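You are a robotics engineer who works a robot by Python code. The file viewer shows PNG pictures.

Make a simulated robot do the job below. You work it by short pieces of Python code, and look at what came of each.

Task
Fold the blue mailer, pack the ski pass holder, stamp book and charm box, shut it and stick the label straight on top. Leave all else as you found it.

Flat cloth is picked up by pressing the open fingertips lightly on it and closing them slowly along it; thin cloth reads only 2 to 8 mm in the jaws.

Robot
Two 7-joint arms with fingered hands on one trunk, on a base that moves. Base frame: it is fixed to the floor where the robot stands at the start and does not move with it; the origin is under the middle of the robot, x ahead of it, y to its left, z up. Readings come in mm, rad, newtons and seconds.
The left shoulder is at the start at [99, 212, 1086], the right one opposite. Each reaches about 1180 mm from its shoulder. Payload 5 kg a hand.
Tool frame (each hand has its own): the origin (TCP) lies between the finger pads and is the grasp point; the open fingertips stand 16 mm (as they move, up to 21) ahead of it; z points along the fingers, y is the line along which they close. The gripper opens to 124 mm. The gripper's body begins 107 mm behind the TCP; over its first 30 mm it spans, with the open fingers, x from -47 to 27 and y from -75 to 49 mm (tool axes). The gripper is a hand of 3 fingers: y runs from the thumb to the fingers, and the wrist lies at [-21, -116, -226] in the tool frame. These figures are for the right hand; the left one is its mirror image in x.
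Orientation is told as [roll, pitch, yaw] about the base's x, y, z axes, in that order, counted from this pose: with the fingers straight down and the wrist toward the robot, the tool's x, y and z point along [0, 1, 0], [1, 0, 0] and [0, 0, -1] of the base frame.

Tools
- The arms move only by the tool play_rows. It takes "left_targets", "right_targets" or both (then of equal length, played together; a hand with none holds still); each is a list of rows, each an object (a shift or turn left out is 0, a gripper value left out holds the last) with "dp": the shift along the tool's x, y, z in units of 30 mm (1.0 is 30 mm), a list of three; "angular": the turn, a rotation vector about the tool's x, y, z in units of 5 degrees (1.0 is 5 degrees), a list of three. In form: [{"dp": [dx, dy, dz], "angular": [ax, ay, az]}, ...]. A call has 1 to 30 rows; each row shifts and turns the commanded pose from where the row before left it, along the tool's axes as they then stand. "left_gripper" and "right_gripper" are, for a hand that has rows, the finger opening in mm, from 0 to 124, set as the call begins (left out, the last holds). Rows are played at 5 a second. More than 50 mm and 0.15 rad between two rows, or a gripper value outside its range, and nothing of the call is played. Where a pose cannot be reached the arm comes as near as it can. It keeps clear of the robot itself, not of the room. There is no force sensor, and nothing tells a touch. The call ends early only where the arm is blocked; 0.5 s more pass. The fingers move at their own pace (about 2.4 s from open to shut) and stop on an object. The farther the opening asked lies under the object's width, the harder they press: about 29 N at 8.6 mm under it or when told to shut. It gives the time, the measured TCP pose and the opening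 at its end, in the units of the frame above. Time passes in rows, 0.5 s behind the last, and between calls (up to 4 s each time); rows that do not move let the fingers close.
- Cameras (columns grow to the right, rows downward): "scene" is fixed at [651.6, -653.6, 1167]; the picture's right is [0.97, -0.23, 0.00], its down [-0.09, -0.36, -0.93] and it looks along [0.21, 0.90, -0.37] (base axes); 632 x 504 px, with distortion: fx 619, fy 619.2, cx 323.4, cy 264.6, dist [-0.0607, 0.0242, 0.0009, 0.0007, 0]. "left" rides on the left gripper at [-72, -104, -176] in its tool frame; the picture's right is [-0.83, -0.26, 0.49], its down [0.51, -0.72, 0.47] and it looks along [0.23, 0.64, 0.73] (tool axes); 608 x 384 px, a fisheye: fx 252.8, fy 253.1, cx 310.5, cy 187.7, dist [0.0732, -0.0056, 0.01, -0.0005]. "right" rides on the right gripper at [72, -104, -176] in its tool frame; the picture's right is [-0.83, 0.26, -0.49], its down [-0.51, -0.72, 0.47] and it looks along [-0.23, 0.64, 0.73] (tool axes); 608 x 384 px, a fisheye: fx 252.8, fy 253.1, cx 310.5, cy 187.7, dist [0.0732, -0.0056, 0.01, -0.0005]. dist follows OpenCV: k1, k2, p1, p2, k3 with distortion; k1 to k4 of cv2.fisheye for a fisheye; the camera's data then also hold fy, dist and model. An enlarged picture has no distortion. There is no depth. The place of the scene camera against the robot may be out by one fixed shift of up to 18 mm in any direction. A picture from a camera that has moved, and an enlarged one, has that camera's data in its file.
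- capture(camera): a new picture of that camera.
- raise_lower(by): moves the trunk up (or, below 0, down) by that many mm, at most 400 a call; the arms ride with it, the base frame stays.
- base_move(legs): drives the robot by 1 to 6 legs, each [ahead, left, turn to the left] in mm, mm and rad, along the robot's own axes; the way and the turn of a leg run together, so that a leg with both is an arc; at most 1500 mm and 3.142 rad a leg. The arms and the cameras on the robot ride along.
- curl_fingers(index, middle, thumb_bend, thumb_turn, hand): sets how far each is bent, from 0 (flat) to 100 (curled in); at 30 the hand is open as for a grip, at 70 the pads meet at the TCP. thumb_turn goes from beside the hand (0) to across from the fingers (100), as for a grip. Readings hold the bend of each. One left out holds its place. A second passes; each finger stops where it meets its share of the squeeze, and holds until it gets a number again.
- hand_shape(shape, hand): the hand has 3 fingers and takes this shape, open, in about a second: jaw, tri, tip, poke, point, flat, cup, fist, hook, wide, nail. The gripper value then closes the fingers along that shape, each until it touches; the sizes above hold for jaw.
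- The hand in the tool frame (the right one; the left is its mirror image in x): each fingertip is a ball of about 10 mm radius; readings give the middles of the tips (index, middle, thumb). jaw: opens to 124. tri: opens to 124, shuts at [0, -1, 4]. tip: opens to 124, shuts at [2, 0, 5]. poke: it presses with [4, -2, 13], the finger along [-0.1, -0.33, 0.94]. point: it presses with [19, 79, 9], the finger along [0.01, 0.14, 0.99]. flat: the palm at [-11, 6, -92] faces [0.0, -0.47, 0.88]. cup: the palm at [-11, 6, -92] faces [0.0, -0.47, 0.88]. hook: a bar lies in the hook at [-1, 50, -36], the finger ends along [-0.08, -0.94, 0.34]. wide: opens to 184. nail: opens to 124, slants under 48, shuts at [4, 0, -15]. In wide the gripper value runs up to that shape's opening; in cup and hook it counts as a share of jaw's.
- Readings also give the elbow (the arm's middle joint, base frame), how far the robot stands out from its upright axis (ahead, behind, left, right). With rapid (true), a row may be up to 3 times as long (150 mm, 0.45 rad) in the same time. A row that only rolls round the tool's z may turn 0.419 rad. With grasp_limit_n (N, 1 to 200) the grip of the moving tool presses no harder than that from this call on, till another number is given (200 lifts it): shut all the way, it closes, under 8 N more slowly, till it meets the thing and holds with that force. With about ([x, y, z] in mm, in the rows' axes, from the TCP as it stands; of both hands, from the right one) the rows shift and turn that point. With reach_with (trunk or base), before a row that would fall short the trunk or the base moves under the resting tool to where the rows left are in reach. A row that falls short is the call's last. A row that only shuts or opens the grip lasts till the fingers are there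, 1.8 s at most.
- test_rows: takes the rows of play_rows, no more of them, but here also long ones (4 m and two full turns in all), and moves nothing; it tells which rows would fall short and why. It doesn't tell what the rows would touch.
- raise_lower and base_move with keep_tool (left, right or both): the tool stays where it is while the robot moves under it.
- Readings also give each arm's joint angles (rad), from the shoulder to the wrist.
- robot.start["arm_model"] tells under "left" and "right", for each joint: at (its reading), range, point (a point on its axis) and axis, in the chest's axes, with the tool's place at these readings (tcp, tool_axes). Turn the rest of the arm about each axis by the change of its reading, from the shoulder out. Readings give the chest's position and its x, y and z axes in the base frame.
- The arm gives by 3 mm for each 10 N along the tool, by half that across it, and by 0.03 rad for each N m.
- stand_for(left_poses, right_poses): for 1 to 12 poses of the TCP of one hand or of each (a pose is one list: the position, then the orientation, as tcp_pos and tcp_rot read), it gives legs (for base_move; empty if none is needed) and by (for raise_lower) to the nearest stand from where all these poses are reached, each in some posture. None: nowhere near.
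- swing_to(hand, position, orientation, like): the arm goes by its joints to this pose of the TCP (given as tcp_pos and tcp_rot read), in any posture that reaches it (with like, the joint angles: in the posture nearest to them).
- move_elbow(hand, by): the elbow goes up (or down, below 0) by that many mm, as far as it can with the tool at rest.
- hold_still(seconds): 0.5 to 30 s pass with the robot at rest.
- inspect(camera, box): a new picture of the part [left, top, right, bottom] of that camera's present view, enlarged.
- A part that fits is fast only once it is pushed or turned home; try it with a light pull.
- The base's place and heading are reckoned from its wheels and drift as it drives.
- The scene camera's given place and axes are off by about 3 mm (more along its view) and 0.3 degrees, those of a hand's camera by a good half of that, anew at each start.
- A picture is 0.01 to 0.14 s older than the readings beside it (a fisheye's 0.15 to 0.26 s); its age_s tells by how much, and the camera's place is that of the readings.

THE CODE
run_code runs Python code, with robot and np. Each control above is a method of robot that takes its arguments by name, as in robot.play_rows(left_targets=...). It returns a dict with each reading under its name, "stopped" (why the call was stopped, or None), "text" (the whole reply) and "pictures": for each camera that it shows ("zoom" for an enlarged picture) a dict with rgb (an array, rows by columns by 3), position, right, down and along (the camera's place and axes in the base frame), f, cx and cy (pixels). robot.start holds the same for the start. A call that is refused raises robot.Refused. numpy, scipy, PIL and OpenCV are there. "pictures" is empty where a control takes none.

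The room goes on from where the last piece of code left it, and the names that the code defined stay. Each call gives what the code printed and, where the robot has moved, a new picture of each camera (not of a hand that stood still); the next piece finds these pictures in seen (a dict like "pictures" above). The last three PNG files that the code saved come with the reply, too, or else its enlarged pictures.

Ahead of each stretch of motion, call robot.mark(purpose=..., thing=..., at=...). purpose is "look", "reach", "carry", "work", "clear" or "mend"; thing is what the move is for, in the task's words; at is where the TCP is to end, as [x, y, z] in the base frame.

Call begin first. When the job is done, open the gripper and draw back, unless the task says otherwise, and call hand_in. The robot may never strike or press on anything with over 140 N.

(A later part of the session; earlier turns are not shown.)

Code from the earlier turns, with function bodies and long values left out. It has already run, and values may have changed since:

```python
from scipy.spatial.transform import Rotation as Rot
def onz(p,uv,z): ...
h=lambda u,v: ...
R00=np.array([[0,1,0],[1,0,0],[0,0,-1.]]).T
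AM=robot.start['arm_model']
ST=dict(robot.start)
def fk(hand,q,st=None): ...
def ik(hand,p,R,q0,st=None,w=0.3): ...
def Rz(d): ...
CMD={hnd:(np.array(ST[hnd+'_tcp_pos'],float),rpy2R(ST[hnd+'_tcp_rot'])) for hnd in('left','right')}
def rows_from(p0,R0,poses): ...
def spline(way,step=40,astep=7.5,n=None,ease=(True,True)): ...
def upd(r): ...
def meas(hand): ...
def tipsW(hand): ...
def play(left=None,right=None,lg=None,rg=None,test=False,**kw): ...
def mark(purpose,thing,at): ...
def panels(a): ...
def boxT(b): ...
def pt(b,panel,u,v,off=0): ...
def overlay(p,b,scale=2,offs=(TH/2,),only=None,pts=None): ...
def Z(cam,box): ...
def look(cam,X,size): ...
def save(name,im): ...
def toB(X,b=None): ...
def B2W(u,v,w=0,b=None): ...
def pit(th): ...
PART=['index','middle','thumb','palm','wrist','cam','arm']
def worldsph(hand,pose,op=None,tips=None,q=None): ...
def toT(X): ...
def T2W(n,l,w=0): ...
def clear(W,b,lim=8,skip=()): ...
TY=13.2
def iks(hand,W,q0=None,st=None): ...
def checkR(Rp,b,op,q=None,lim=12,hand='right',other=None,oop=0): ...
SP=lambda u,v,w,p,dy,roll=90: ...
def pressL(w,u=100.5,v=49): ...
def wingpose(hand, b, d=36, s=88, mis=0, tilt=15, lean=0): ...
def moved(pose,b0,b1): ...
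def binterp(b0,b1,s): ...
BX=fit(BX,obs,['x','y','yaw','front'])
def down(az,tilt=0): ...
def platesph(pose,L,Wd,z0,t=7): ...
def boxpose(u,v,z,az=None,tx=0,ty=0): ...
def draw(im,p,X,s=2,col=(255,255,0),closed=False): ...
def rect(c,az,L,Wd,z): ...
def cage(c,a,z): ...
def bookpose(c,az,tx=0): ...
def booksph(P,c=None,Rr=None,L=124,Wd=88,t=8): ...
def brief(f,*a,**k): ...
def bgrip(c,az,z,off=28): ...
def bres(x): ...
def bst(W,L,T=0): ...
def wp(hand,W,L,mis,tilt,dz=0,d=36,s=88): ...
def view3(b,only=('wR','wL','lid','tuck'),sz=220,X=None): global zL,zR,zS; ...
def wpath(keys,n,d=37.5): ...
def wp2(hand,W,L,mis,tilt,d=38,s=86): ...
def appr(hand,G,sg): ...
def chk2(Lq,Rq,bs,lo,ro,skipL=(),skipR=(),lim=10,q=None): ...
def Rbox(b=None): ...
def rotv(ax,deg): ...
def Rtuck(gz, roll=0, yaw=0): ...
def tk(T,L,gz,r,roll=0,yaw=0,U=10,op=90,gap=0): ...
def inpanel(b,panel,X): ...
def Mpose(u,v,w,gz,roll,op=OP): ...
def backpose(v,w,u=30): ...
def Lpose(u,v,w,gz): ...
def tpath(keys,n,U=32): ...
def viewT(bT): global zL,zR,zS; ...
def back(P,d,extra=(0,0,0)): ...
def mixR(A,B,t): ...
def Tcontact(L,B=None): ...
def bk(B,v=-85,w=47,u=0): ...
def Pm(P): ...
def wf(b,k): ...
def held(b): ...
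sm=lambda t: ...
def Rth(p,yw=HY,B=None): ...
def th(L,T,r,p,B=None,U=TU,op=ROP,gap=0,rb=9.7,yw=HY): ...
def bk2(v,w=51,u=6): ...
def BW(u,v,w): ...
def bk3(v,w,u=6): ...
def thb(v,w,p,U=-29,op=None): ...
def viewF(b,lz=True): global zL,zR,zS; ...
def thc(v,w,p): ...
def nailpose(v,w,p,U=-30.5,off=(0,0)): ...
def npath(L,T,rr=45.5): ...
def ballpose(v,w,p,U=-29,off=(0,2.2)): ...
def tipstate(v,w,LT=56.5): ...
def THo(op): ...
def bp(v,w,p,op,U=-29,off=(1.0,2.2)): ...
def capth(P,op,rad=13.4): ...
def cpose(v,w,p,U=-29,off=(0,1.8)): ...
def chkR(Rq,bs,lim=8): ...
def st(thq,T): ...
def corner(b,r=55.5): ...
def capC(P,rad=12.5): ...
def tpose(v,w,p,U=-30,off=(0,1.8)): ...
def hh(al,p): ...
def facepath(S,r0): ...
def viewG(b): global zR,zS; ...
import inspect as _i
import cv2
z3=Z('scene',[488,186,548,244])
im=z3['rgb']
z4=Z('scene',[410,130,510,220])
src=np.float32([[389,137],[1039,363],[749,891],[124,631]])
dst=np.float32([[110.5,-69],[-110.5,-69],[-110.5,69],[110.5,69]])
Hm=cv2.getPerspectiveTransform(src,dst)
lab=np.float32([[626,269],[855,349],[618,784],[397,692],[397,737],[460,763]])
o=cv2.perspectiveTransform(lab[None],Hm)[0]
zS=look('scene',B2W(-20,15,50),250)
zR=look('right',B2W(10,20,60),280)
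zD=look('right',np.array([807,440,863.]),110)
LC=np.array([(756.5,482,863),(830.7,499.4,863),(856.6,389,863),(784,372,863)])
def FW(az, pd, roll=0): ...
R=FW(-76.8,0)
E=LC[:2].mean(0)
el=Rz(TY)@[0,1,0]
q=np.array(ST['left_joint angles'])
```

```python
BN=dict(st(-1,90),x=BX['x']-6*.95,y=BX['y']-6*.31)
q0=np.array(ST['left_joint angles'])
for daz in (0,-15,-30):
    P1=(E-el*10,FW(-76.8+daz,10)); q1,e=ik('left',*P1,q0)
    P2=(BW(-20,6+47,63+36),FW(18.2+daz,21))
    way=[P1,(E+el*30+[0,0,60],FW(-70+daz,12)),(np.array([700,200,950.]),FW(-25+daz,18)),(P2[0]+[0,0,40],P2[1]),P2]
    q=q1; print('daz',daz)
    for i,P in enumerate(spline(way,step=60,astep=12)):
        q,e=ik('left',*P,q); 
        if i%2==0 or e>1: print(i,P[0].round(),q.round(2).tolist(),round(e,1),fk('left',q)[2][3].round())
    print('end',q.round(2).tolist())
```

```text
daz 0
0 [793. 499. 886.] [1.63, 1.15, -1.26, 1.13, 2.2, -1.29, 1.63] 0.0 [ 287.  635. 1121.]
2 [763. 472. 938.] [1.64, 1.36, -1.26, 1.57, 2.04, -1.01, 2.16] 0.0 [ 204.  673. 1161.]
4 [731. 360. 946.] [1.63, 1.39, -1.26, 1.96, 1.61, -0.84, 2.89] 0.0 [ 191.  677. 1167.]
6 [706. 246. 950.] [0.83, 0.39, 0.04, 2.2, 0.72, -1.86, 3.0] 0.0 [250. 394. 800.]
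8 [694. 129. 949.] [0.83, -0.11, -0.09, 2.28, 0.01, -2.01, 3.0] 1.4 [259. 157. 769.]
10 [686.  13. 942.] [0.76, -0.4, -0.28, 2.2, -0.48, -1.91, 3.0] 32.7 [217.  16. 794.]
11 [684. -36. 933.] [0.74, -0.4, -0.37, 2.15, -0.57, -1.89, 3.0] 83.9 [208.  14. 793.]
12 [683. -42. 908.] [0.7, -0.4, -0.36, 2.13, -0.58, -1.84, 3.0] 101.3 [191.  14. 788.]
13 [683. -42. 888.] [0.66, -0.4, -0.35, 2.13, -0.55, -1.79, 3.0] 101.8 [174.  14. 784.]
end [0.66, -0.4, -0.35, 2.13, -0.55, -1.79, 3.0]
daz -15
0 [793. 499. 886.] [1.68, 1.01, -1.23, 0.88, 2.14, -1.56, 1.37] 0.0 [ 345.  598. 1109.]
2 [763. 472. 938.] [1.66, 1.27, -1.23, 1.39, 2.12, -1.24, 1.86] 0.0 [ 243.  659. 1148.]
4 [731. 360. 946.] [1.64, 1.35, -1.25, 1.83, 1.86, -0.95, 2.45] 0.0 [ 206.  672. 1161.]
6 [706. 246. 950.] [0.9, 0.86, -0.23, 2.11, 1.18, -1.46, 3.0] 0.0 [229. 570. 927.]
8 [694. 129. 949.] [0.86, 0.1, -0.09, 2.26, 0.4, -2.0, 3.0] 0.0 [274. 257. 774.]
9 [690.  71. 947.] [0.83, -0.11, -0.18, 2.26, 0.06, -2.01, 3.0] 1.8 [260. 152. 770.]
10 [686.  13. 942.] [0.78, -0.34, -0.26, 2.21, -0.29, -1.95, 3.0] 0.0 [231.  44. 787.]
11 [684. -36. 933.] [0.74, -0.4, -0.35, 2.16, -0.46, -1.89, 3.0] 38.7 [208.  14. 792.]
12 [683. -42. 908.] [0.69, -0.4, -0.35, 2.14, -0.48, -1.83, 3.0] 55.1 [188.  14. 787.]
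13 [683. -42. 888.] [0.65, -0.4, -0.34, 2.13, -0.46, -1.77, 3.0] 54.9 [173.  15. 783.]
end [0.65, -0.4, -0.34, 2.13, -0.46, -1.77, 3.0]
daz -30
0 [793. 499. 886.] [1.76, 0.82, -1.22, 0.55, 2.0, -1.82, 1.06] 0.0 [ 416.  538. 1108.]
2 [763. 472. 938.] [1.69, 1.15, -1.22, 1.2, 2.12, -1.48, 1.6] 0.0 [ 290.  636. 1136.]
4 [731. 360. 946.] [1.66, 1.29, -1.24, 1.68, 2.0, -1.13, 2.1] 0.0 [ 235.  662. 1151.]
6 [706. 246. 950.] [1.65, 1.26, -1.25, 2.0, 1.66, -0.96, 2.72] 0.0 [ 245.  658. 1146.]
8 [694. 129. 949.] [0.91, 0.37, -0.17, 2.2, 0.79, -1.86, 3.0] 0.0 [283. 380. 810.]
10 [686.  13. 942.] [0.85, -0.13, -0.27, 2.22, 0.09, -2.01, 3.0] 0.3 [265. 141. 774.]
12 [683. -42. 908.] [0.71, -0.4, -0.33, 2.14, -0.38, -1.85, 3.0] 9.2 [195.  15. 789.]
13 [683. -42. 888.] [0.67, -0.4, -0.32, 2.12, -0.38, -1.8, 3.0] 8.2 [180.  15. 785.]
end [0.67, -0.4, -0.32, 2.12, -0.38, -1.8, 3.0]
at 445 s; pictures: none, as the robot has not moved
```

```python
lo,hi=np.array(AM['left']['range']).T
def margin(q): return np.minimum(q-lo,hi-q).min()
P1=(E-el*10,FW(-76.8,10)); P2=(BW(-20,6+47,63+36),FW(18.2,21))
way=[P1,(E+el*30+[0,0,60],FW(-70,12)),(np.array([700,200,950.]),FW(-25,18)),(P2[0]+[0,0,40],P2[1]),P2]
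q=np.array([1.63,1.15,-1.26,1.13,-0.94,1.29,-1.51]); q,e=ik('left',*P1,q); qA=q.copy(); print(q.round(2).tolist(),e)
for i,P in enumerate(spline(way,step=60,astep=12)):
    q,e=ik('left',*P,q); print(i,P[0].round(),q.round(2).tolist(),round(e,1),fk('left',q)[2][3].round())
rng=np.random.default_rng(0)
for nm,P in (('disp',P1),('box',P2),('box, base right 250',(P2[0]+[0,250,0],P2[1])),('box, back 200 right 250',(P2[0]+[200,250,0],P2[1]))):
    sol=[]
    for k in range(70):
        q,e=ik('left',*P,rng.uniform(lo,hi),w=0.05)
        if e<0.5 and margin(q)>0.03: sol.append(q)
    print(nm)
    for q in sorted(sol,key=lambda q:(q[5]>0,q[6]))[::2]: print('  ',q.round(2).tolist(),round(margin(q),2),fk('left',q)[2][3].round())
```

```text
[1.61, 1.11, -1.27, 1.11, -0.93, 1.28, -1.56] 0.00013484228460056665
0 [793. 499. 886.] [1.63, 1.15, -1.26, 1.13, -0.94, 1.29, -1.52] 0.0 [ 287.  635. 1121.]
1 [783. 518. 927.] [1.65, 1.25, -1.24, 1.27, -0.98, 1.22, -1.34] 0.0 [ 250.  656. 1143.]
2 [763. 472. 938.] [1.63, 1.36, -1.25, 1.57, -1.1, 1.01, -0.98] 0.0 [ 204.  673. 1161.]
3 [746. 416. 943.] [1.63, 1.4, -1.26, 1.79, -1.29, 0.88, -0.63] 0.0 [ 188.  678. 1168.]
4 [731. 360. 946.] [1.63, 1.39, -1.26, 1.96, -1.53, 0.84, -0.26] 0.0 [ 191.  677. 1167.]
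5 [718. 303. 948.] [1.63, 1.34, -1.26, 2.1, -1.79, 0.87, 0.13] 0.0 [ 211.  670. 1157.]
6 [706. 246. 950.] [1.64, 1.25, -1.26, 2.2, -2.02, 0.99, 0.48] 0.0 [ 250.  655. 1139.]
7 [699. 188. 950.] [1.65, 1.1, -1.27, 2.27, -2.21, 1.18, 0.81] 0.0 [ 308.  623. 1114.]
8 [694. 129. 949.] [1.66, 0.91, -1.29, 2.28, -2.33, 1.4, 1.08] 0.0 [ 374.  570. 1087.]
9 [690.  71. 947.] [1.67, 0.72, -1.31, 2.24, -2.4, 1.59, 1.3] 0.0 [ 433.  501. 1064.]
10 [686.  13. 942.] [1.68, 0.52, -1.34, 2.16, -2.44, 1.76, 1.49] 0.0 [ 479.  420. 1047.]
11 [684. -36. 933.] [1.68, 0.34, -1.37, 2.03, -2.46, 1.9, 1.69] 0.0 [ 507.  339. 1037.]
12 [683. -42. 908.] [1.66, 0.3, -1.39, 1.97, -2.49, 1.92, 1.76] 0.0 [ 507.  321. 1025.]
13 [683. -42. 888.] [1.64, 0.31, -1.41, 1.96, -2.51, 1.89, 1.76] 0.0 [ 503.  323. 1015.]
disp
   [2.11, 0.15, 2.1, 1.11, -1.45, -1.74, 0.55] 0.26 [ 547.  315. 1204.]
   [-0.69, 2.42, 0.02, 1.11, -2.68, -1.12, 0.88] 0.15 [ 427.  528. 1306.]
   [-0.69, 2.37, 0.12, 1.11, -2.79, -1.1, 0.94] 0.07 [ 413.  544. 1299.]
   [2.16, 1.07, -2.19, 1.11, 2.72, -1.11, 1.35] 0.14 [ 333.  619. 1208.]
   [2.09, 1.09, -2.07, 1.11, 2.64, -1.13, 1.39] 0.22 [ 326.  623. 1195.]
   [1.75, 1.13, -1.51, 1.11, 2.33, -1.23, 1.53] 0.53 [ 304.  629. 1135.]
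   [1.16, 0.55, 0.25, 1.11, 1.07, -1.96, 1.63] 0.05 [349. 472. 910.]
   [1.37, 1.05, -0.82, 1.11, 1.98, -1.41, 1.66] 0.6 [ 292.  614. 1056.]
   [1.14, 0.69, 0.04, 1.11, 1.31, -1.83, 1.69] 0.18 [323. 517. 931.]
   [1.95, 0.09, 1.83, 1.11, 1.99, 1.92, -2.54] 0.09 [ 547.  288. 1139.]
   [-0.71, 2.3, 0.25, 1.11, 0.19, 1.08, -2.12] 0.27 [ 395.  565. 1286.]
   [-0.76, 2.21, 0.44, 1.11, -0.01, 1.07, -2.01] 0.35 [ 373.  586. 1266.]
   [-0.82, 2.15, 0.6, 1.11, -0.16, 1.08, -1.93] 0.33 [ 358.  600. 1247.]
   [-1.02, 2.06, 1.02, 1.11, -0.47, 1.12, -1.76] 0.13 [ 329.  621. 1200.]
   [1.94, 1.12, -1.81, 1.11, -0.65, 1.17, -1.68] 0.76 [ 315.  628. 1167.]
   [1.65, 1.12, -1.34, 1.11, -0.89, 1.27, -1.57] 0.74 [ 300.  628. 1117.]
   [1.16, 0.54, 0.27, 1.11, -2.09, 1.97, -1.52] 0.04 [351. 468. 909.]
   [1.35, 1.04, -0.78, 1.11, -1.19, 1.42, -1.48] 0.58 [ 291.  611. 1050.]
   [1.26, 0.98, -0.59, 1.11, -1.31, 1.49, -1.46] 0.51 [ 292.  600. 1024.]
   [1.2, 0.91, -0.41, 1.11, -1.44, 1.58, -1.44] 0.43 [296. 583. 996.]
   [1.16, 0.83, -0.23, 1.11, -1.58, 1.67, -1.43] 0.34 [303. 561. 969.]
box
   [1.53, 0.28, -1.29, 1.96, 0.52, -1.96, -1.48] 0.05 [482. 312. 971.]
   [1.61, 0.3, -1.38, 1.96, 0.6, -1.91, -1.4] 0.1 [ 498.  321. 1004.]
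   [1.68, 0.31, -1.46, 1.96, 0.67, -1.86, -1.34] 0.14 [ 509.  325. 1033.]
   [2.07, 0.28, -1.85, 1.96, 0.95, -1.58, -1.07] 0.43 [ 547.  313. 1192.]
   [2.25, 0.21, -2.04, 1.96, 1.06, -1.4, -0.95] 0.52 [ 548.  281. 1275.]
   [0.81, -0.3, -0.54, 1.96, 2.57, 1.93, 0.58] 0.08 [238.  51. 787.]
   [0.86, -0.23, -0.59, 1.96, 2.66, 1.98, 0.67] 0.03 [261.  83. 786.]
   [1.54, 0.29, -1.31, 1.96, -2.61, 1.95, 1.67] 0.06 [485. 314. 977.]
   [1.64, 0.3, -1.4, 1.96, -2.52, 1.89, 1.76] 0.11 [ 501.  322. 1013.]
   [1.69, 0.31, -1.46, 1.96, -2.47, 1.86, 1.8] 0.14 [ 510.  325. 1033.]
   [1.84, 0.32, -1.61, 1.96, -2.35, 1.76, 1.92] 0.25 [ 530.  328. 1096.]
   [2.06, 0.28, -1.84, 1.96, -2.2, 1.58, 2.07] 0.42 [ 547.  313. 1189.]
box, base right 250
   [0.77, 0.03, -0.21, 2.21, -0.21, -1.97, -2.74] 0.04 [235. 219. 757.]
   [0.96, 0.48, -0.55, 2.21, 0.24, -1.96, -2.17] 0.05 [292. 418. 832.]
   [1.27, 0.76, -0.96, 2.21, 0.53, -1.81, -1.78] 0.2 [346. 520. 958.]
   [1.47, 0.83, -1.19, 2.21, 0.62, -1.72, -1.64] 0.29 [ 369.  544. 1020.]
   [1.83, 0.87, -1.61, 2.21, 0.75, -1.55, -1.44] 0.3 [ 402.  556. 1126.]
   [2.0, 0.86, -1.81, 2.21, 0.79, -1.47, -1.35] 0.3 [ 415.  552. 1174.]
   [-0.97, 2.32, 1.14, 2.21, 0.83, -1.37, -1.26] 0.18 [ 429.  540. 1227.]
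   [-0.72, 2.44, 0.84, 2.21, 0.88, -1.2, -1.11] 0.13 [ 447.  501. 1313.]
   [-0.7, 2.46, 0.81, 2.21, 0.89, -1.18, -1.09] 0.11 [ 449.  495. 1323.]
   [-0.62, 2.52, 0.71, 2.21, 0.9, -1.1, -1.02] 0.04 [ 455.  470. 1357.]
   [0.74, -0.25, -0.04, 2.21, 2.7, 1.87, 0.1] 0.14 [216.  92. 766.]
   [0.74, -0.22, -0.06, 2.21, 2.73, 1.88, 0.13] 0.12 [218. 108. 763.]
   [1.6, 0.86, -1.34, 2.21, -2.47, 1.66, 1.58] 0.3 [ 381.  552. 1059.]
   [2.07, 0.85, -1.88, 2.21, -2.34, 1.43, 1.82] 0.3 [ 420.  548. 1193.]
   [2.51, 0.63, -2.42, 2.21, -2.24, 1.11, 2.11] 0.15 [ 454.  474. 1352.]
box, back 200 right 250
   [1.08, -0.16, -0.01, 1.68, -0.33, -1.7, -2.9] 0.1 [362. 137. 830.]
   [1.12, 0.12, -0.28, 1.68, -0.03, -1.76, -2.6] 0.25 [378. 259. 838.]
   [1.15, 0.22, -0.39, 1.68, 0.09, -1.75, -2.49] 0.25 [386. 303. 853.]
   [1.35, 0.5, -0.79, 1.68, 0.44, -1.66, -2.13] 0.35 [417. 418. 940.]
   [1.58, 0.63, -1.15, 1.68, 0.65, -1.53, -1.92] 0.48 [ 441.  468. 1027.]
   [1.72, 0.67, -1.35, 1.68, 0.75, -1.44, -1.82] 0.56 [ 453.  481. 1077.]
   [1.91, 0.68, -1.61, 1.68, 0.86, -1.33, -1.71] 0.68 [ 466.  486. 1141.]
   [2.01, 0.67, -1.75, 1.68, 0.92, -1.26, -1.65] 0.75 [ 473.  483. 1175.]
   [1.08, -0.2, 0.03, 1.68, 2.77, 1.69, 0.2] 0.09 [360. 119. 833.]
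   [1.45, 0.57, -0.95, 1.68, -2.6, 1.6, 1.11] 0.26 [428. 444. 978.]
   [1.49, 0.59, -1.01, 1.68, -2.56, 1.58, 1.15] 0.3 [433. 453. 994.]
   [1.54, 0.61, -1.08, 1.68, -2.52, 1.55, 1.19] 0.34 [ 437.  462. 1012.]
   [1.62, 0.64, -1.2, 1.68, -2.46, 1.51, 1.25] 0.4 [ 444.  472. 1040.]
   [1.95, 0.68, -1.67, 1.68, -2.26, 1.3, 1.46] 0.61 [ 469.  485. 1155.]
   [2.51, 0.39, -2.53, 1.68, -1.92, 0.77, 1.8] 0.04 [ 500.  375. 1371.]
at 445 s; pictures: none, as the robot has not moved
```

```python
def rpy(R): return Rot.from_matrix(R@R00.T).as_euler('xyz')
print(rpy(meas('left')[1]),ST['left_tcp_rot'])
def pl(P): return [float(x) for x in P[0]]+[float(x) for x in rpy(P[1])]
print(robot.stand_for(left_poses=[pl(P1)])['text'])
print(robot.stand_for(left_poses=[pl(P2)])['text'])
C0=CMD['left']
w=[C0,(C0[0]+[0,0,150],C0[1]),(P2[0]+[0,60,120],mixR(C0[1],P2[1],.6)),P2]
play(left=spline(w,step=45,astep=8),test=True)
def camgap(P,q):
    pts=fk('left',q)[2]; e,w=pts[3],pts[5]; c=P[0]+P[1]@[-76,-113,-186]; d=(e-w)/np.linalg.norm(e-w); t=max(0,(c-w)@d); return round(np.linalg.norm(c-w-t*d)),round(t)
for q in ([1.64,0.3,-1.4,1.96,-2.52,1.89,1.76],[2.06,0.28,-1.84,1.96,-2.2,1.58,2.07]): print(camgap(P2,np.array(q)))
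print(toT(BW(0,6,0)))
for n,l in ((150,-124),(175,-30),(170,40)):
    P=(T2W(n-20,l+47,63+36),FW(-76.8,21)); sol=[]
    for k in range(40):
        q,e=ik('left',*P,np.clip(np.array([1.4,1,-1,1.8,1.8,-1,2.5])+rng.normal(0,.5,7),lo,hi),w=0.05)
        if e<0.5 and margin(q)>0.03 and q[5]<0: sol.append(q)
    print(n,l,P[0].round())
    for q in sorted(sol,key=lambda q:q[6])[::4]: print('  ',q.round(2).tolist(),round(margin(q),2),fk('left',q)[2][3].round(),camgap(P,q))
```

```text
[-0.  -0.  -1.2] [-0.002, -0.002, -1.164]
legs: [[75.0, 75.0, 0.0]]
by: 0.0
legs: []
by: 100.0
left hand would fall short: row 10, 11, 12, 13, 14, 15, 16, 17, 18, 19 (row 10: the arm would meet the other arm; short by 6.0 mm and 0.035 rad; the last pose is in reach with the trunk moved by 50.0 mm; with reach_with the robot looks for a place from which the rows are in reach)
left fingertips at the last pose, as now bent (base frame): [[669.0, -39.0, 838.0], [677.0, -61.0, 839.0], [705.0, -35.0, 933.0]]
(12, 107)
(43, 98)
[[ 149.7 -124.8  789. ]]
150 -124 [692.  34. 890.]
   [1.05, 0.49, -0.46, 1.97, 1.1, -1.68, 2.62] 0.33 [326. 424. 857.] (105, 0)
   [1.19, 0.67, -0.7, 1.97, 1.24, -1.47, 2.71] 0.29 [343. 491. 923.] (105, 0)
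   [1.25, 0.72, -0.78, 1.97, 1.28, -1.4, 2.73] 0.27 [349. 508. 946.] (105, 0)
   [1.28, 0.74, -0.83, 1.97, 1.3, -1.37, 2.74] 0.26 [353. 516. 960.] (105, 0)
   [1.36, 0.79, -0.95, 1.97, 1.34, -1.29, 2.77] 0.24 [361. 532. 990.] (105, 0)
   [1.43, 0.82, -1.04, 1.97, 1.37, -1.23, 2.78] 0.22 [ 366.  541. 1012.] (105, 0)
   [1.5, 0.84, -1.12, 1.97, 1.4, -1.17, 2.79] 0.21 [ 371.  549. 1033.] (105, 0)
   [2.25, 0.83, -2.07, 1.97, 1.72, -0.64, 2.8] 0.21 [ 422.  544. 1249.] (105, 0)
   [1.64, 0.88, -1.3, 1.97, 1.46, -1.07, 2.81] 0.2 [ 382.  559. 1075.] (105, 0)
   [1.86, 0.9, -1.58, 1.97, 1.54, -0.92, 2.82] 0.18 [ 396.  564. 1137.] (105, 0)
175 -30 [695. 131. 890.]
   [0.99, 0.61, -0.33, 1.95, 1.21, -1.69, 2.49] 0.32 [291. 477. 871.] (105, 0)
   [1.12, 0.81, -0.59, 1.95, 1.36, -1.45, 2.56] 0.44 [299. 546. 945.] (105, 0)
   [1.21, 0.89, -0.73, 1.95, 1.42, -1.35, 2.58] 0.42 [304. 568. 981.] (105, 0)
   [1.25, 0.92, -0.79, 1.95, 1.44, -1.31, 2.59] 0.41 [307. 576. 996.] (105, 0)
   [1.31, 0.95, -0.88, 1.95, 1.47, -1.26, 2.59] 0.41 [ 310.  585. 1016.] (105, 0)
   [1.77, 1.05, -1.46, 1.95, 1.64, -0.98, 2.6] 0.4 [ 333.  611. 1130.] (105, 0)
   [1.43, 1.0, -1.04, 1.95, 1.52, -1.17, 2.6] 0.4 [ 317.  597. 1052.] (105, 0)
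   [1.46, 1.0, -1.07, 1.95, 1.53, -1.15, 2.6] 0.4 [ 318.  599. 1058.] (105, 0)
   [1.49, 1.01, -1.11, 1.95, 1.54, -1.14, 2.6] 0.4 [ 319.  601. 1065.] (105, 0)
   [1.61, 1.04, -1.27, 1.95, 1.59, -1.06, 2.6] 0.4 [ 325.  607. 1095.] (105, 0)
170 40 [674. 198. 890.]
   [0.9, 0.69, -0.21, 1.97, 1.28, -1.7, 2.41] 0.31 [251. 512. 878.] (105, 0)
   [0.95, 0.83, -0.35, 1.97, 1.37, -1.55, 2.45] 0.45 [250. 556. 923.] (105, 0)
   [1.67, 1.18, -1.36, 1.97, 1.7, -1.01, 2.47] 0.53 [ 278.  641. 1131.] (105, 0)
   [1.04, 0.95, -0.52, 1.97, 1.46, -1.41, 2.47] 0.53 [253. 591. 973.] (105, 0)
   [1.07, 0.98, -0.57, 1.97, 1.48, -1.38, 2.48] 0.53 [254. 598. 985.] (105, 0)
   [1.11, 1.01, -0.62, 1.97, 1.5, -1.34, 2.48] 0.52 [256. 605. 999.] (105, 0)
   [1.45, 1.15, -1.09, 1.97, 1.64, -1.11, 2.48] 0.52 [ 270.  636. 1090.] (105, 0)
   [1.4, 1.14, -1.03, 1.97, 1.62, -1.13, 2.48] 0.52 [ 268.  634. 1080.] (105, 0)
   [1.19, 1.06, -0.75, 1.97, 1.54, -1.27, 2.48] 0.52 [ 259.  617. 1027.] (105, 0)
   [1.3, 1.1, -0.89, 1.97, 1.58, -1.19, 2.48] 0.52 [ 263.  627. 1056.] (105, 0)
at 445 s; pictures: scene
```

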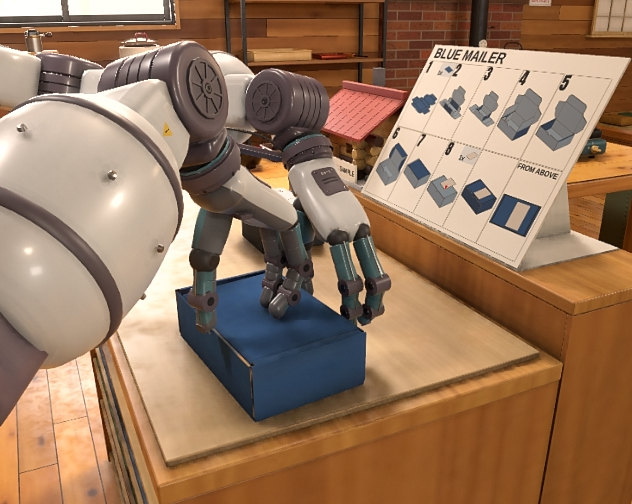

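```python
PP=panels(st(-1,90))
for k in ('oR','oL','front','lid','back'):
    print(k,PP[k][1].round(1).tolist()); print('   ',toB(np.array([pt(st(-1,90),k,u,v,-1.4) for u,v in PP[k][1]]),BX).round(1).tolist())
print(toB(onz(zS,h(1145,531),BX['z']+63),BX) if True else '')
```

```text
Traceback (most recent call last):
  File "code331", line 3, in <module>
    print(k,PP[k][1].round(1).tolist()); print('   ',toB(np.array([pt(st(-1,90),k,u,v,-1.4) for u,v in PP[k][1]]),BX).round(1).tolist())
            ^^^^^^^^^^^^^^
AttributeError: 'list' object has no attribute 'round'. Did you mean: 'count'?
at 445 s; pictures: none, as the robot has not moved
```

```python
for k in ('oR','oL','front','lid','back'):
    print(k,np.round(PP[k][1],1).tolist()); print('   ',toB(np.array([pt(st(-1,90),k,u,v,-1.4) for u,v in PP[k][1]]),BX).round(1).tolist())
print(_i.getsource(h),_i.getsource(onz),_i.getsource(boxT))
zt=BX['z']+62.5
for nm,p,px in (('S backR top',zS,(1146,532)),('S frontR top',zS,(577,708)),('S frontL top',zS,(189,318)),('R frontL',zR,(183,436)),('R backL',zR,(556,176)),('R frontR',zR,(913,1032))):
    print(nm,toB(onz(p,h(*px),zt),BX).round(1))
for nm,p,px in (('S backR bot',zS,(1138,785)),('S frontR bot',zS,(590,983))):
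    print(nm,toB(onz(p,h(*px),788.6),BX).round(1))
```

```text
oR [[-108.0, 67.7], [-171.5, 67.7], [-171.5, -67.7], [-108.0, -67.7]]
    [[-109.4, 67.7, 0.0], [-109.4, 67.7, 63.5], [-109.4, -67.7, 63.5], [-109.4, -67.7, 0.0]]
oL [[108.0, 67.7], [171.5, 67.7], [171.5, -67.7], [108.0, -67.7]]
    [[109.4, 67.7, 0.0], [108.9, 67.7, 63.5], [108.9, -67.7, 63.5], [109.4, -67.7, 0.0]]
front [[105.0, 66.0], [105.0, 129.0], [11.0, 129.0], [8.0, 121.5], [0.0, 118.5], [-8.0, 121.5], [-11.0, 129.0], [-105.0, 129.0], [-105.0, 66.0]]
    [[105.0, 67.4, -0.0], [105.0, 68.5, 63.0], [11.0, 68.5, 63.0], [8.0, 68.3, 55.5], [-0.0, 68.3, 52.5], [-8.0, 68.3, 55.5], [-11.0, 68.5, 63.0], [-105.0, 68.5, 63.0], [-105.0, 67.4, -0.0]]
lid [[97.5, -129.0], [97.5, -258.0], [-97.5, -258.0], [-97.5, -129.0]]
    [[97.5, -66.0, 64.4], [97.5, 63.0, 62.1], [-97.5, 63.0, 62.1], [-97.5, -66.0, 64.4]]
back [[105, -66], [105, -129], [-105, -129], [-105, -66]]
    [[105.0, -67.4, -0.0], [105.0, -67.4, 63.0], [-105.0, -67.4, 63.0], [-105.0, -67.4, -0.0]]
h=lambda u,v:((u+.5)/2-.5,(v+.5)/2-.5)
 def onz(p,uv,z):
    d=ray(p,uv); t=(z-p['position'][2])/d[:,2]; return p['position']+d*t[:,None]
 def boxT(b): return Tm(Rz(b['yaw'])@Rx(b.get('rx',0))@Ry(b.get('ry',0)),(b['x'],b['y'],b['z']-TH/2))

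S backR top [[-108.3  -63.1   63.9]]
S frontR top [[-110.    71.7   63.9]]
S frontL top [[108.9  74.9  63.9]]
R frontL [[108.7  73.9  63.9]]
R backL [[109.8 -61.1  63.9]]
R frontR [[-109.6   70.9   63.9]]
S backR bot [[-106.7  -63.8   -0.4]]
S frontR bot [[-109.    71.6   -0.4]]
at 445 s; pictures: none, as the robot has not moved
```

```python
BX=dict(BX); c=BW(0,5.4,0); BX['x'],BX['y']=float(c[0]),float(c[1]); BX['yaw']+=0.63; BX['oL']=90
Uv=Rz(BX['yaw'])@[1,0,0]; Vv=Rz(BX['yaw'])@[0,1,0]
BC=st(-1,90); azb=BX['yaw']-90
qr=np.array(ST['right_joint angles'])
for w in (48,44,40,34):
    for op in (137,170):
        P=(BW(2,0,w),down(azb)); q,e=ik('right',*P,qr); print(w,op,clear(worldsph('right',P,op,q=q),BC,12),q.round(2).tolist())
# end of the turn
PE=(T2W(172,-30,40),down(103.2)); q,e=ik('right',*PE,q); print(PE[0],q.round(2).tolist(),e,fk('right',q)[2][3].round())
# left: joint-space look at the way
q0=np.array(ST['left_joint angles']); C0=CMD['left']
Pup=(C0[0]+[0,0,85]-Vv*4,C0[1]); qu,e=ik('left',*Pup,q0)
PG=(E-el*10,FW(-76.8,10)); PPre=back(PG,65); qp,e=ik('left',*PPre,np.array([1.63,1.15,-1.26,1.13,2.2,-1.29,1.63])); print(qp.round(2),e)
for t in np.linspace(0,1,9):
    q=qu*(1-t)+qp*t; a,B,_=fk('left',q); print(round(t,2),toT(a).round(),B[:,2].round(2),B[:,1].round(2),clear(worldsph('left',(a,B),60,q=q),BC,20))
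```

```text
48 137 {'front:thumb': -4, 'back:index': 0, 'back:middle': 0, 'lid:index': 1, 'lid:middle': 5, 'lid:thumb': -4, 'tuck:thumb': -4} [1.32, 0.53, -0.95, 1.94, 0.56, -1.44, 0.72]
48 170 {'front:thumb': 4, 'lid:thumb': 7, 'tuck:thumb': 7} [1.32, 0.53, -0.95, 1.94, 0.56, -1.44, 0.72]
44 137 {'front:thumb': -6, 'back:index': 0, 'back:middle': 0, 'lid:index': 1, 'lid:middle': 7, 'lid:thumb': -5, 'tuck:thumb': -5} [1.31, 0.53, -0.95, 1.94, 0.56, -1.44, 0.72]
44 170 {'front:thumb': 1, 'lid:thumb': 4, 'tuck:thumb': 4} [1.31, 0.53, -0.95, 1.94, 0.56, -1.44, 0.72]
40 137 {'front:thumb': -8, 'back:index': 0, 'back:middle': 0, 'lid:index': 0, 'lid:middle': 8, 'lid:thumb': -8, 'tuck:thumb': -8} [1.31, 0.53, -0.95, 1.94, 0.55, -1.43, 0.72]
40 170 {'front:thumb': -1, 'lid:thumb': 1, 'tuck:thumb': 1} [1.31, 0.53, -0.95, 1.94, 0.55, -1.43, 0.72]
34 137 {'front:thumb': -9, 'back:index': -3, 'back:middle': 0, 'lid:index': -3, 'lid:middle': 6, 'lid:thumb': -9, 'tuck:thumb': -10} [1.3, 0.53, -0.96, 1.93, 0.55, -1.42, 0.72]
34 170 {'front:thumb': -4, 'lid:thumb': -2, 'tuck:thumb': -2} [1.3, 0.53, -0.96, 1.93, 0.55, -1.42, 0.72]
[721.9  89.1 831.2] [1.47, 0.31, -0.95, 1.46, 1.43, -1.44, -0.89] 0.010587933348779744 [ 469. -330.  959.]
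[ 1.6  1.1 -1.3  1.   2.2 -1.4  1.5] 0.0002792114108954661
0.0 [[ 241. -117.  928.]] [ 0. -0. -1.] [ 0.4 -0.9 -0. ] {}
0.12 [[254. -58. 906.]] [-0.2 -0.1 -1. ] [ 0.6 -0.8 -0.1] {}
0.25 [[266.  -1. 891.]] [-0.4 -0.2 -0.9] [ 0.8 -0.6 -0.2] {}
0.38 [[279.  57. 881.]] [-0.5 -0.4 -0.8] [ 0.9 -0.3 -0.4] {}
0.5 [[293. 116. 875.]] [-0.5 -0.6 -0.6] [ 0.8 -0.1 -0.6] {'disp:palm': 33}
0.62 [[307. 180. 871.]] [-0.4 -0.8 -0.5] [ 0.7  0.1 -0.7] {'disp:index': -8, 'disp:middle': -12, 'disp:thumb': 32, 'disp:palm': 8}
0.75 [[319. 247. 870.]] [-0.2 -0.9 -0.3] [ 0.5  0.2 -0.9] {'disp:index': -12, 'disp:middle': -12, 'disp:thumb': 29, 'disp:palm': 15, 'cabin:cam': 37}
0.88 [[329. 321. 871.]] [-0.  -1.  -0.2] [ 0.2  0.2 -0.9] {'mat:middle': 15, 'disp:index': -5, 'disp:middle': 2, 'disp:thumb': 34, 'cabin:cam': 17}
1.0 [[334. 399. 874.]] [ 0.2 -1.  -0.2] [-0.   0.2 -1. ] {'mat:middle': 16}
at 445 s; pictures: none, as the robot has not moved
```

```python
print(down(0,5).round(2))
CR=CMD['right']; CL=CMD['left']
RG=(BW(-22,0,52),down(azb,-2)); print(RG[1][:,2])
RUp=(BW(-20,22,108),mixR(CR[1],RG[1],.45))
Rq=spline([CR,(CR[0]+[0,0,10],CR[1]),RUp],step=14,astep=4,n=6)
LUp=(T2W(245,-60,0)*[1,1,0]+[0,0,950],mixR(CL[1],fk('left',qu*.75+qp*.25)[1],.5))
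Lq=spline([CL,(CL[0]+[0,0,45]-Vv*3,CL[1]),LUp],step=40,astep=7.5,n=6)
print(toB(CR[0]).round(),toT(CL[0]).round())
chk2(Lq,Rq,BC,80,70,lim=8)
```

```text
[[ 0.   1.  -0.1]
 [ 1.   0.   0. ]
 [ 0.  -0.1 -1. ]]
[ 0.  0. -1.]
[[-17.  31.  80.]] [[ 237. -117.  843.]]
0 L {'back:index': 6, 'back:thumb': 7, 'lid:index': 6, 'lid:thumb': 7} R {'lid:index': 2, 'lid:middle': 1} (26, 'palm', 'middle') 
1 L {} R {'lid:middle': 8} (38, 'index', 'middle') 
2 L {} R {} (32, 'index', 'middle') 
3 L {} R {} (32, 'index', 'middle') 
4 L {} R {} (40, 'index', 'middle') 
5 L {} R {} (46, 'index', 'middle') 
ql [1.78, 0.67, -1.19, 1.52, 1.59, -1.19, -0.04] qr [1.38, 0.59, -0.88, 1.99, 0.76, -1.49, 0.59]
at 445 s; pictures: none, as the robot has not moved
```

```python
mark('clear','mailer',Rq[-1][0])
r=play(left=Lq+[Lq[-1]],right=Rq+[Rq[-1]])
zS=look('scene',B2W(-20,0,50),230); save('c.png',overlay(zS,BC,only=('lid','front','oR'),offs=(-1.4,)))
zR=look('right',B2W(10,20,60),260); save('a.png',cv2.resize(zR['rgb'],None,fx=2,fy=2,interpolation=cv2.INTER_CUBIC))
```

```text
at 447 s; pictures: scene, right, left, c.png, a.png
```

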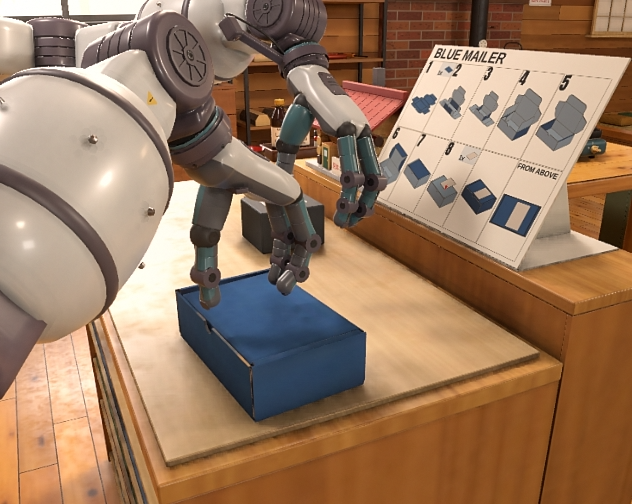

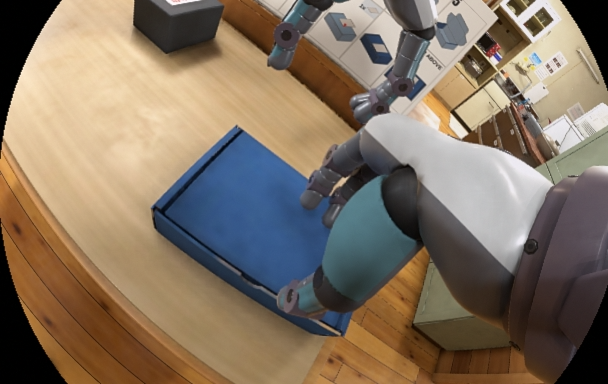

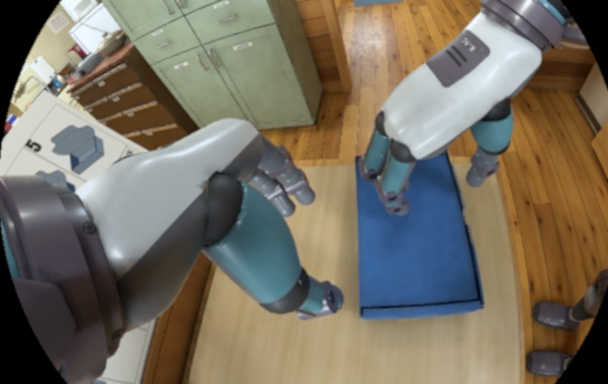

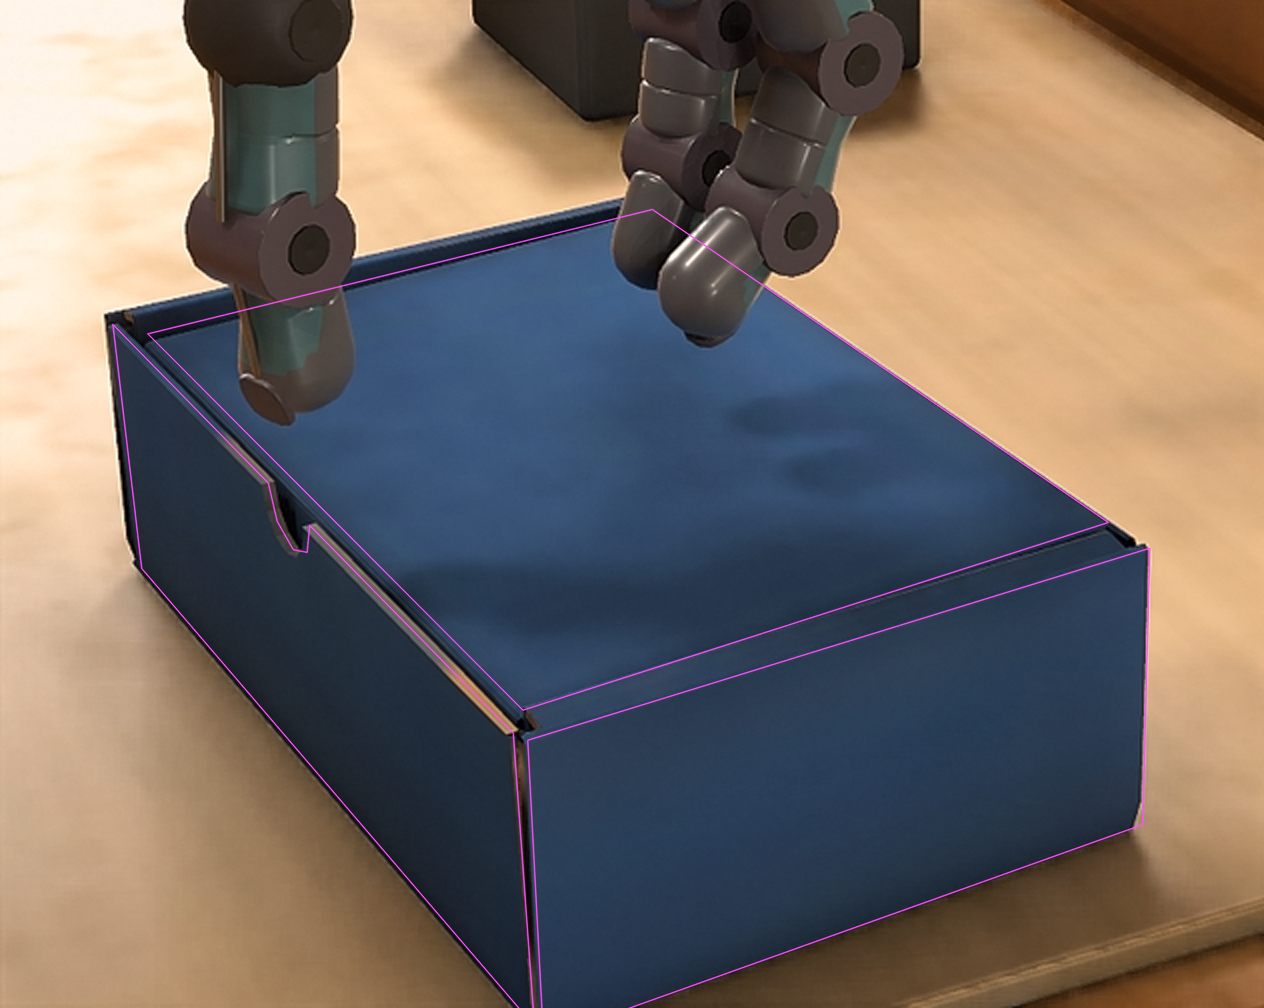

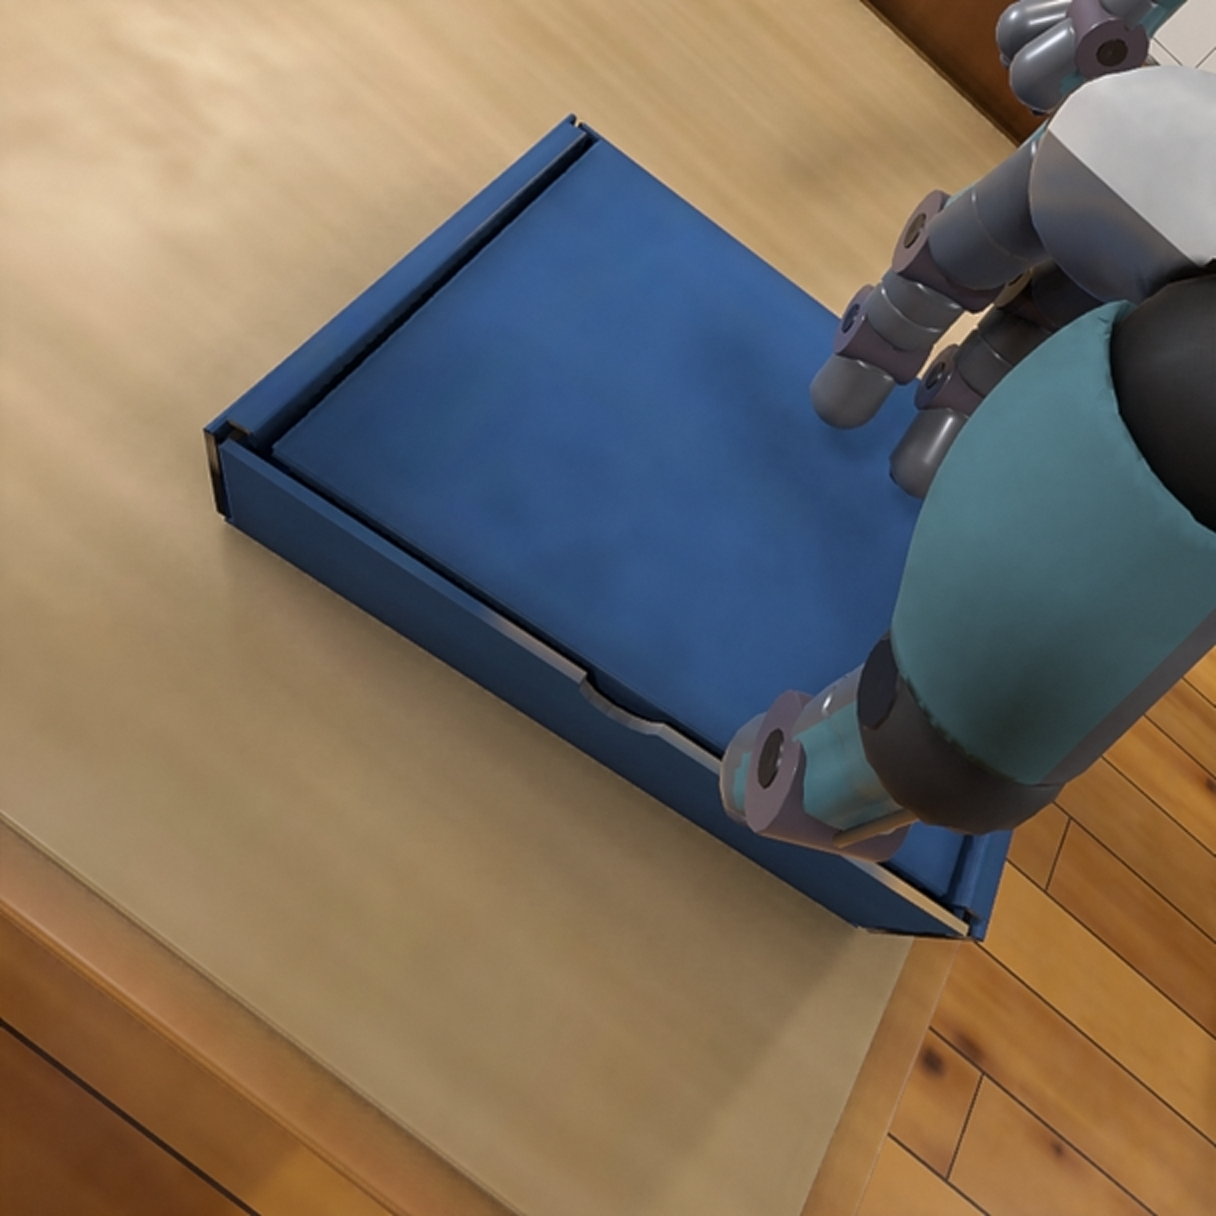

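```python
def TZ(n,l,z): p=T2W(n,l); p[2]=z; return p
CR=CMD['right']; CL=CMD['left']
Rf=lambda t: fk('left',qu*(1-t)+qp*t)[1]
LM=(TZ(270,425,945),FW(-76.8,16))
wl=[CL,(TZ(240,90,965),Rf(.45)),(TZ(240,280,960),Rf(.75)),LM]
Lq=spline(wl,step=42,astep=7.8); n=len(Lq); print(n)
Rq=spline([CR,(BW(-22,0,96),RG[1])],n=7,ease=(True,False))+spline([(BW(-22,0,96),RG[1]),RG],n=5,ease=(False,True))
ro=[110,130,150,170]+[172]*20
chk2(Lq,Rq,BC,[70,55,45],ro,lim=12)
try:
    print(robot.test_rows(left_targets=rows_from(*CL,Lq))['text'])
except Exception as e: print(e)
print(ST['right_shape'])
```

```text
21
0 L {} R {} (46, 'index', 'middle') 
1 L {} R {} (57, 'index', 'index') 
2 L {} R {} (68, 'index', 'index') 
3 L {} R {} (83, 'index', 'index') 
4 L {} R {} (105, 'index', 'index') 
5 L {} R {} (129, 'index', 'index') 
6 L {} R {} (154, 'index', 'index') 
7 L {} R {} (180, 'index', 'index') 
8 L {} R {} (208, 'index', 'index') 
9 L {} R {} (238, 'index', 'index') 
10 L {} R {'front:thumb': 8} (270, 'index', 'index') 
11 L {} R {'front:thumb': 5, 'lid:thumb': 9, 'tuck:thumb': 9} (301, 'index', 'index') 
12 L {} R {'front:thumb': 5, 'lid:thumb': 9, 'tuck:thumb': 9} (332, 'thumb', 'cam') 
13 L {} R {'front:thumb': 5, 'lid:thumb': 9, 'tuck:thumb': 9} (357, 'thumb', 'cam') 
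14 L {} R {'front:thumb': 5, 'lid:thumb': 9, 'tuck:thumb': 9} (383, 'thumb', 'cam') 
15 L {} R {'front:thumb': 5, 'lid:thumb': 9, 'tuck:thumb': 9} (408, 'thumb', 'cam') 
16 L {} R {'front:thumb': 5, 'lid:thumb': 9, 'tuck:thumb': 9} (435, 'thumb', 'cam') 
17 L {} R {'front:thumb': 5, 'lid:thumb': 9, 'tuck:thumb': 9} (462, 'thumb', 'cam') 
18 L {} R {'front:thumb': 5, 'lid:thumb': 9, 'tuck:thumb': 9} (489, 'thumb', 'cam') 
19 L {} R {'front:thumb': 5, 'lid:thumb': 9, 'tuck:thumb': 9} (510, 'thumb', 'cam') 
20 L {} R {'front:thumb': 5, 'lid:thumb': 9, 'tuck:thumb': 9} (520, 'thumb', 'cam') 
ql [1.66, 1.34, -1.22, 1.3, 2.14, -1.39, 1.66] qr [1.31, 0.57, -0.93, 1.95, 0.56, -1.39, 0.71]
every row is in reach
left fingertips at the last pose, as now bent (base frame): [[720.0, 565.0, 894.0], [696.0, 559.0, 895.0], [718.0, 537.0, 991.0]]
fingers
at 447 s; pictures: scene
```

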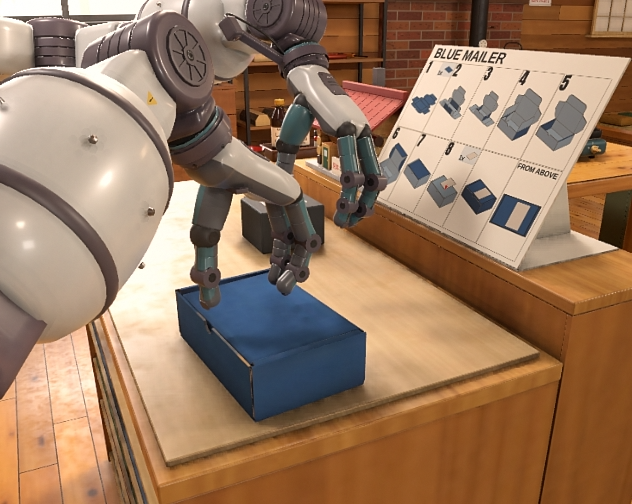

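```python
RG=(BW(-22,2,52),down(azb,-2))
Rq=spline([CR,(BW(-22,2,96),RG[1])],n=11,ease=(True,False))+spline([(BW(-22,2,96),RG[1]),RG],n=9,ease=(False,True))
mark('reach','mailer',RG[0])
try:
    r=play(left=Lq+[Lq[-1]],right=Rq,lg=44,rg=176)
except robot.Refused as e:
    print('refused',e)
    upd(robot.hand_shape(shape='wide',hand='right'))
    r=play(left=Lq+[Lq[-1]],right=Rq,lg=44,rg=176)
print(ST['right_shape'],ST['right_opening'],toB(tipsW('right'),BX).round(1),ST['left_joint angles'],ST['left_opening'])
zL=look('left',E,150); im=cv2.resize(zL['rgb'],None,fx=2,fy=2,interpolation=cv2.INTER_CUBIC); draw(im,zL,LC,closed=True); save('b.png',im)
zS=look('scene',E,150); save('c.png',cv2.resize(zS['rgb'],None,fx=2,fy=2,interpolation=cv2.INTER_CUBIC))
```

```text
wide 176.2 [[-12.7 -94.8  71.3]
 [-37.7 -94.7  70.2]
 [-21.2 101.1  66.5]] [1.642, 1.333, -1.21, 1.293, 2.14, -1.393, 1.655] 43.7
at 451 s; pictures: scene, right, left, b.png, c.png
```

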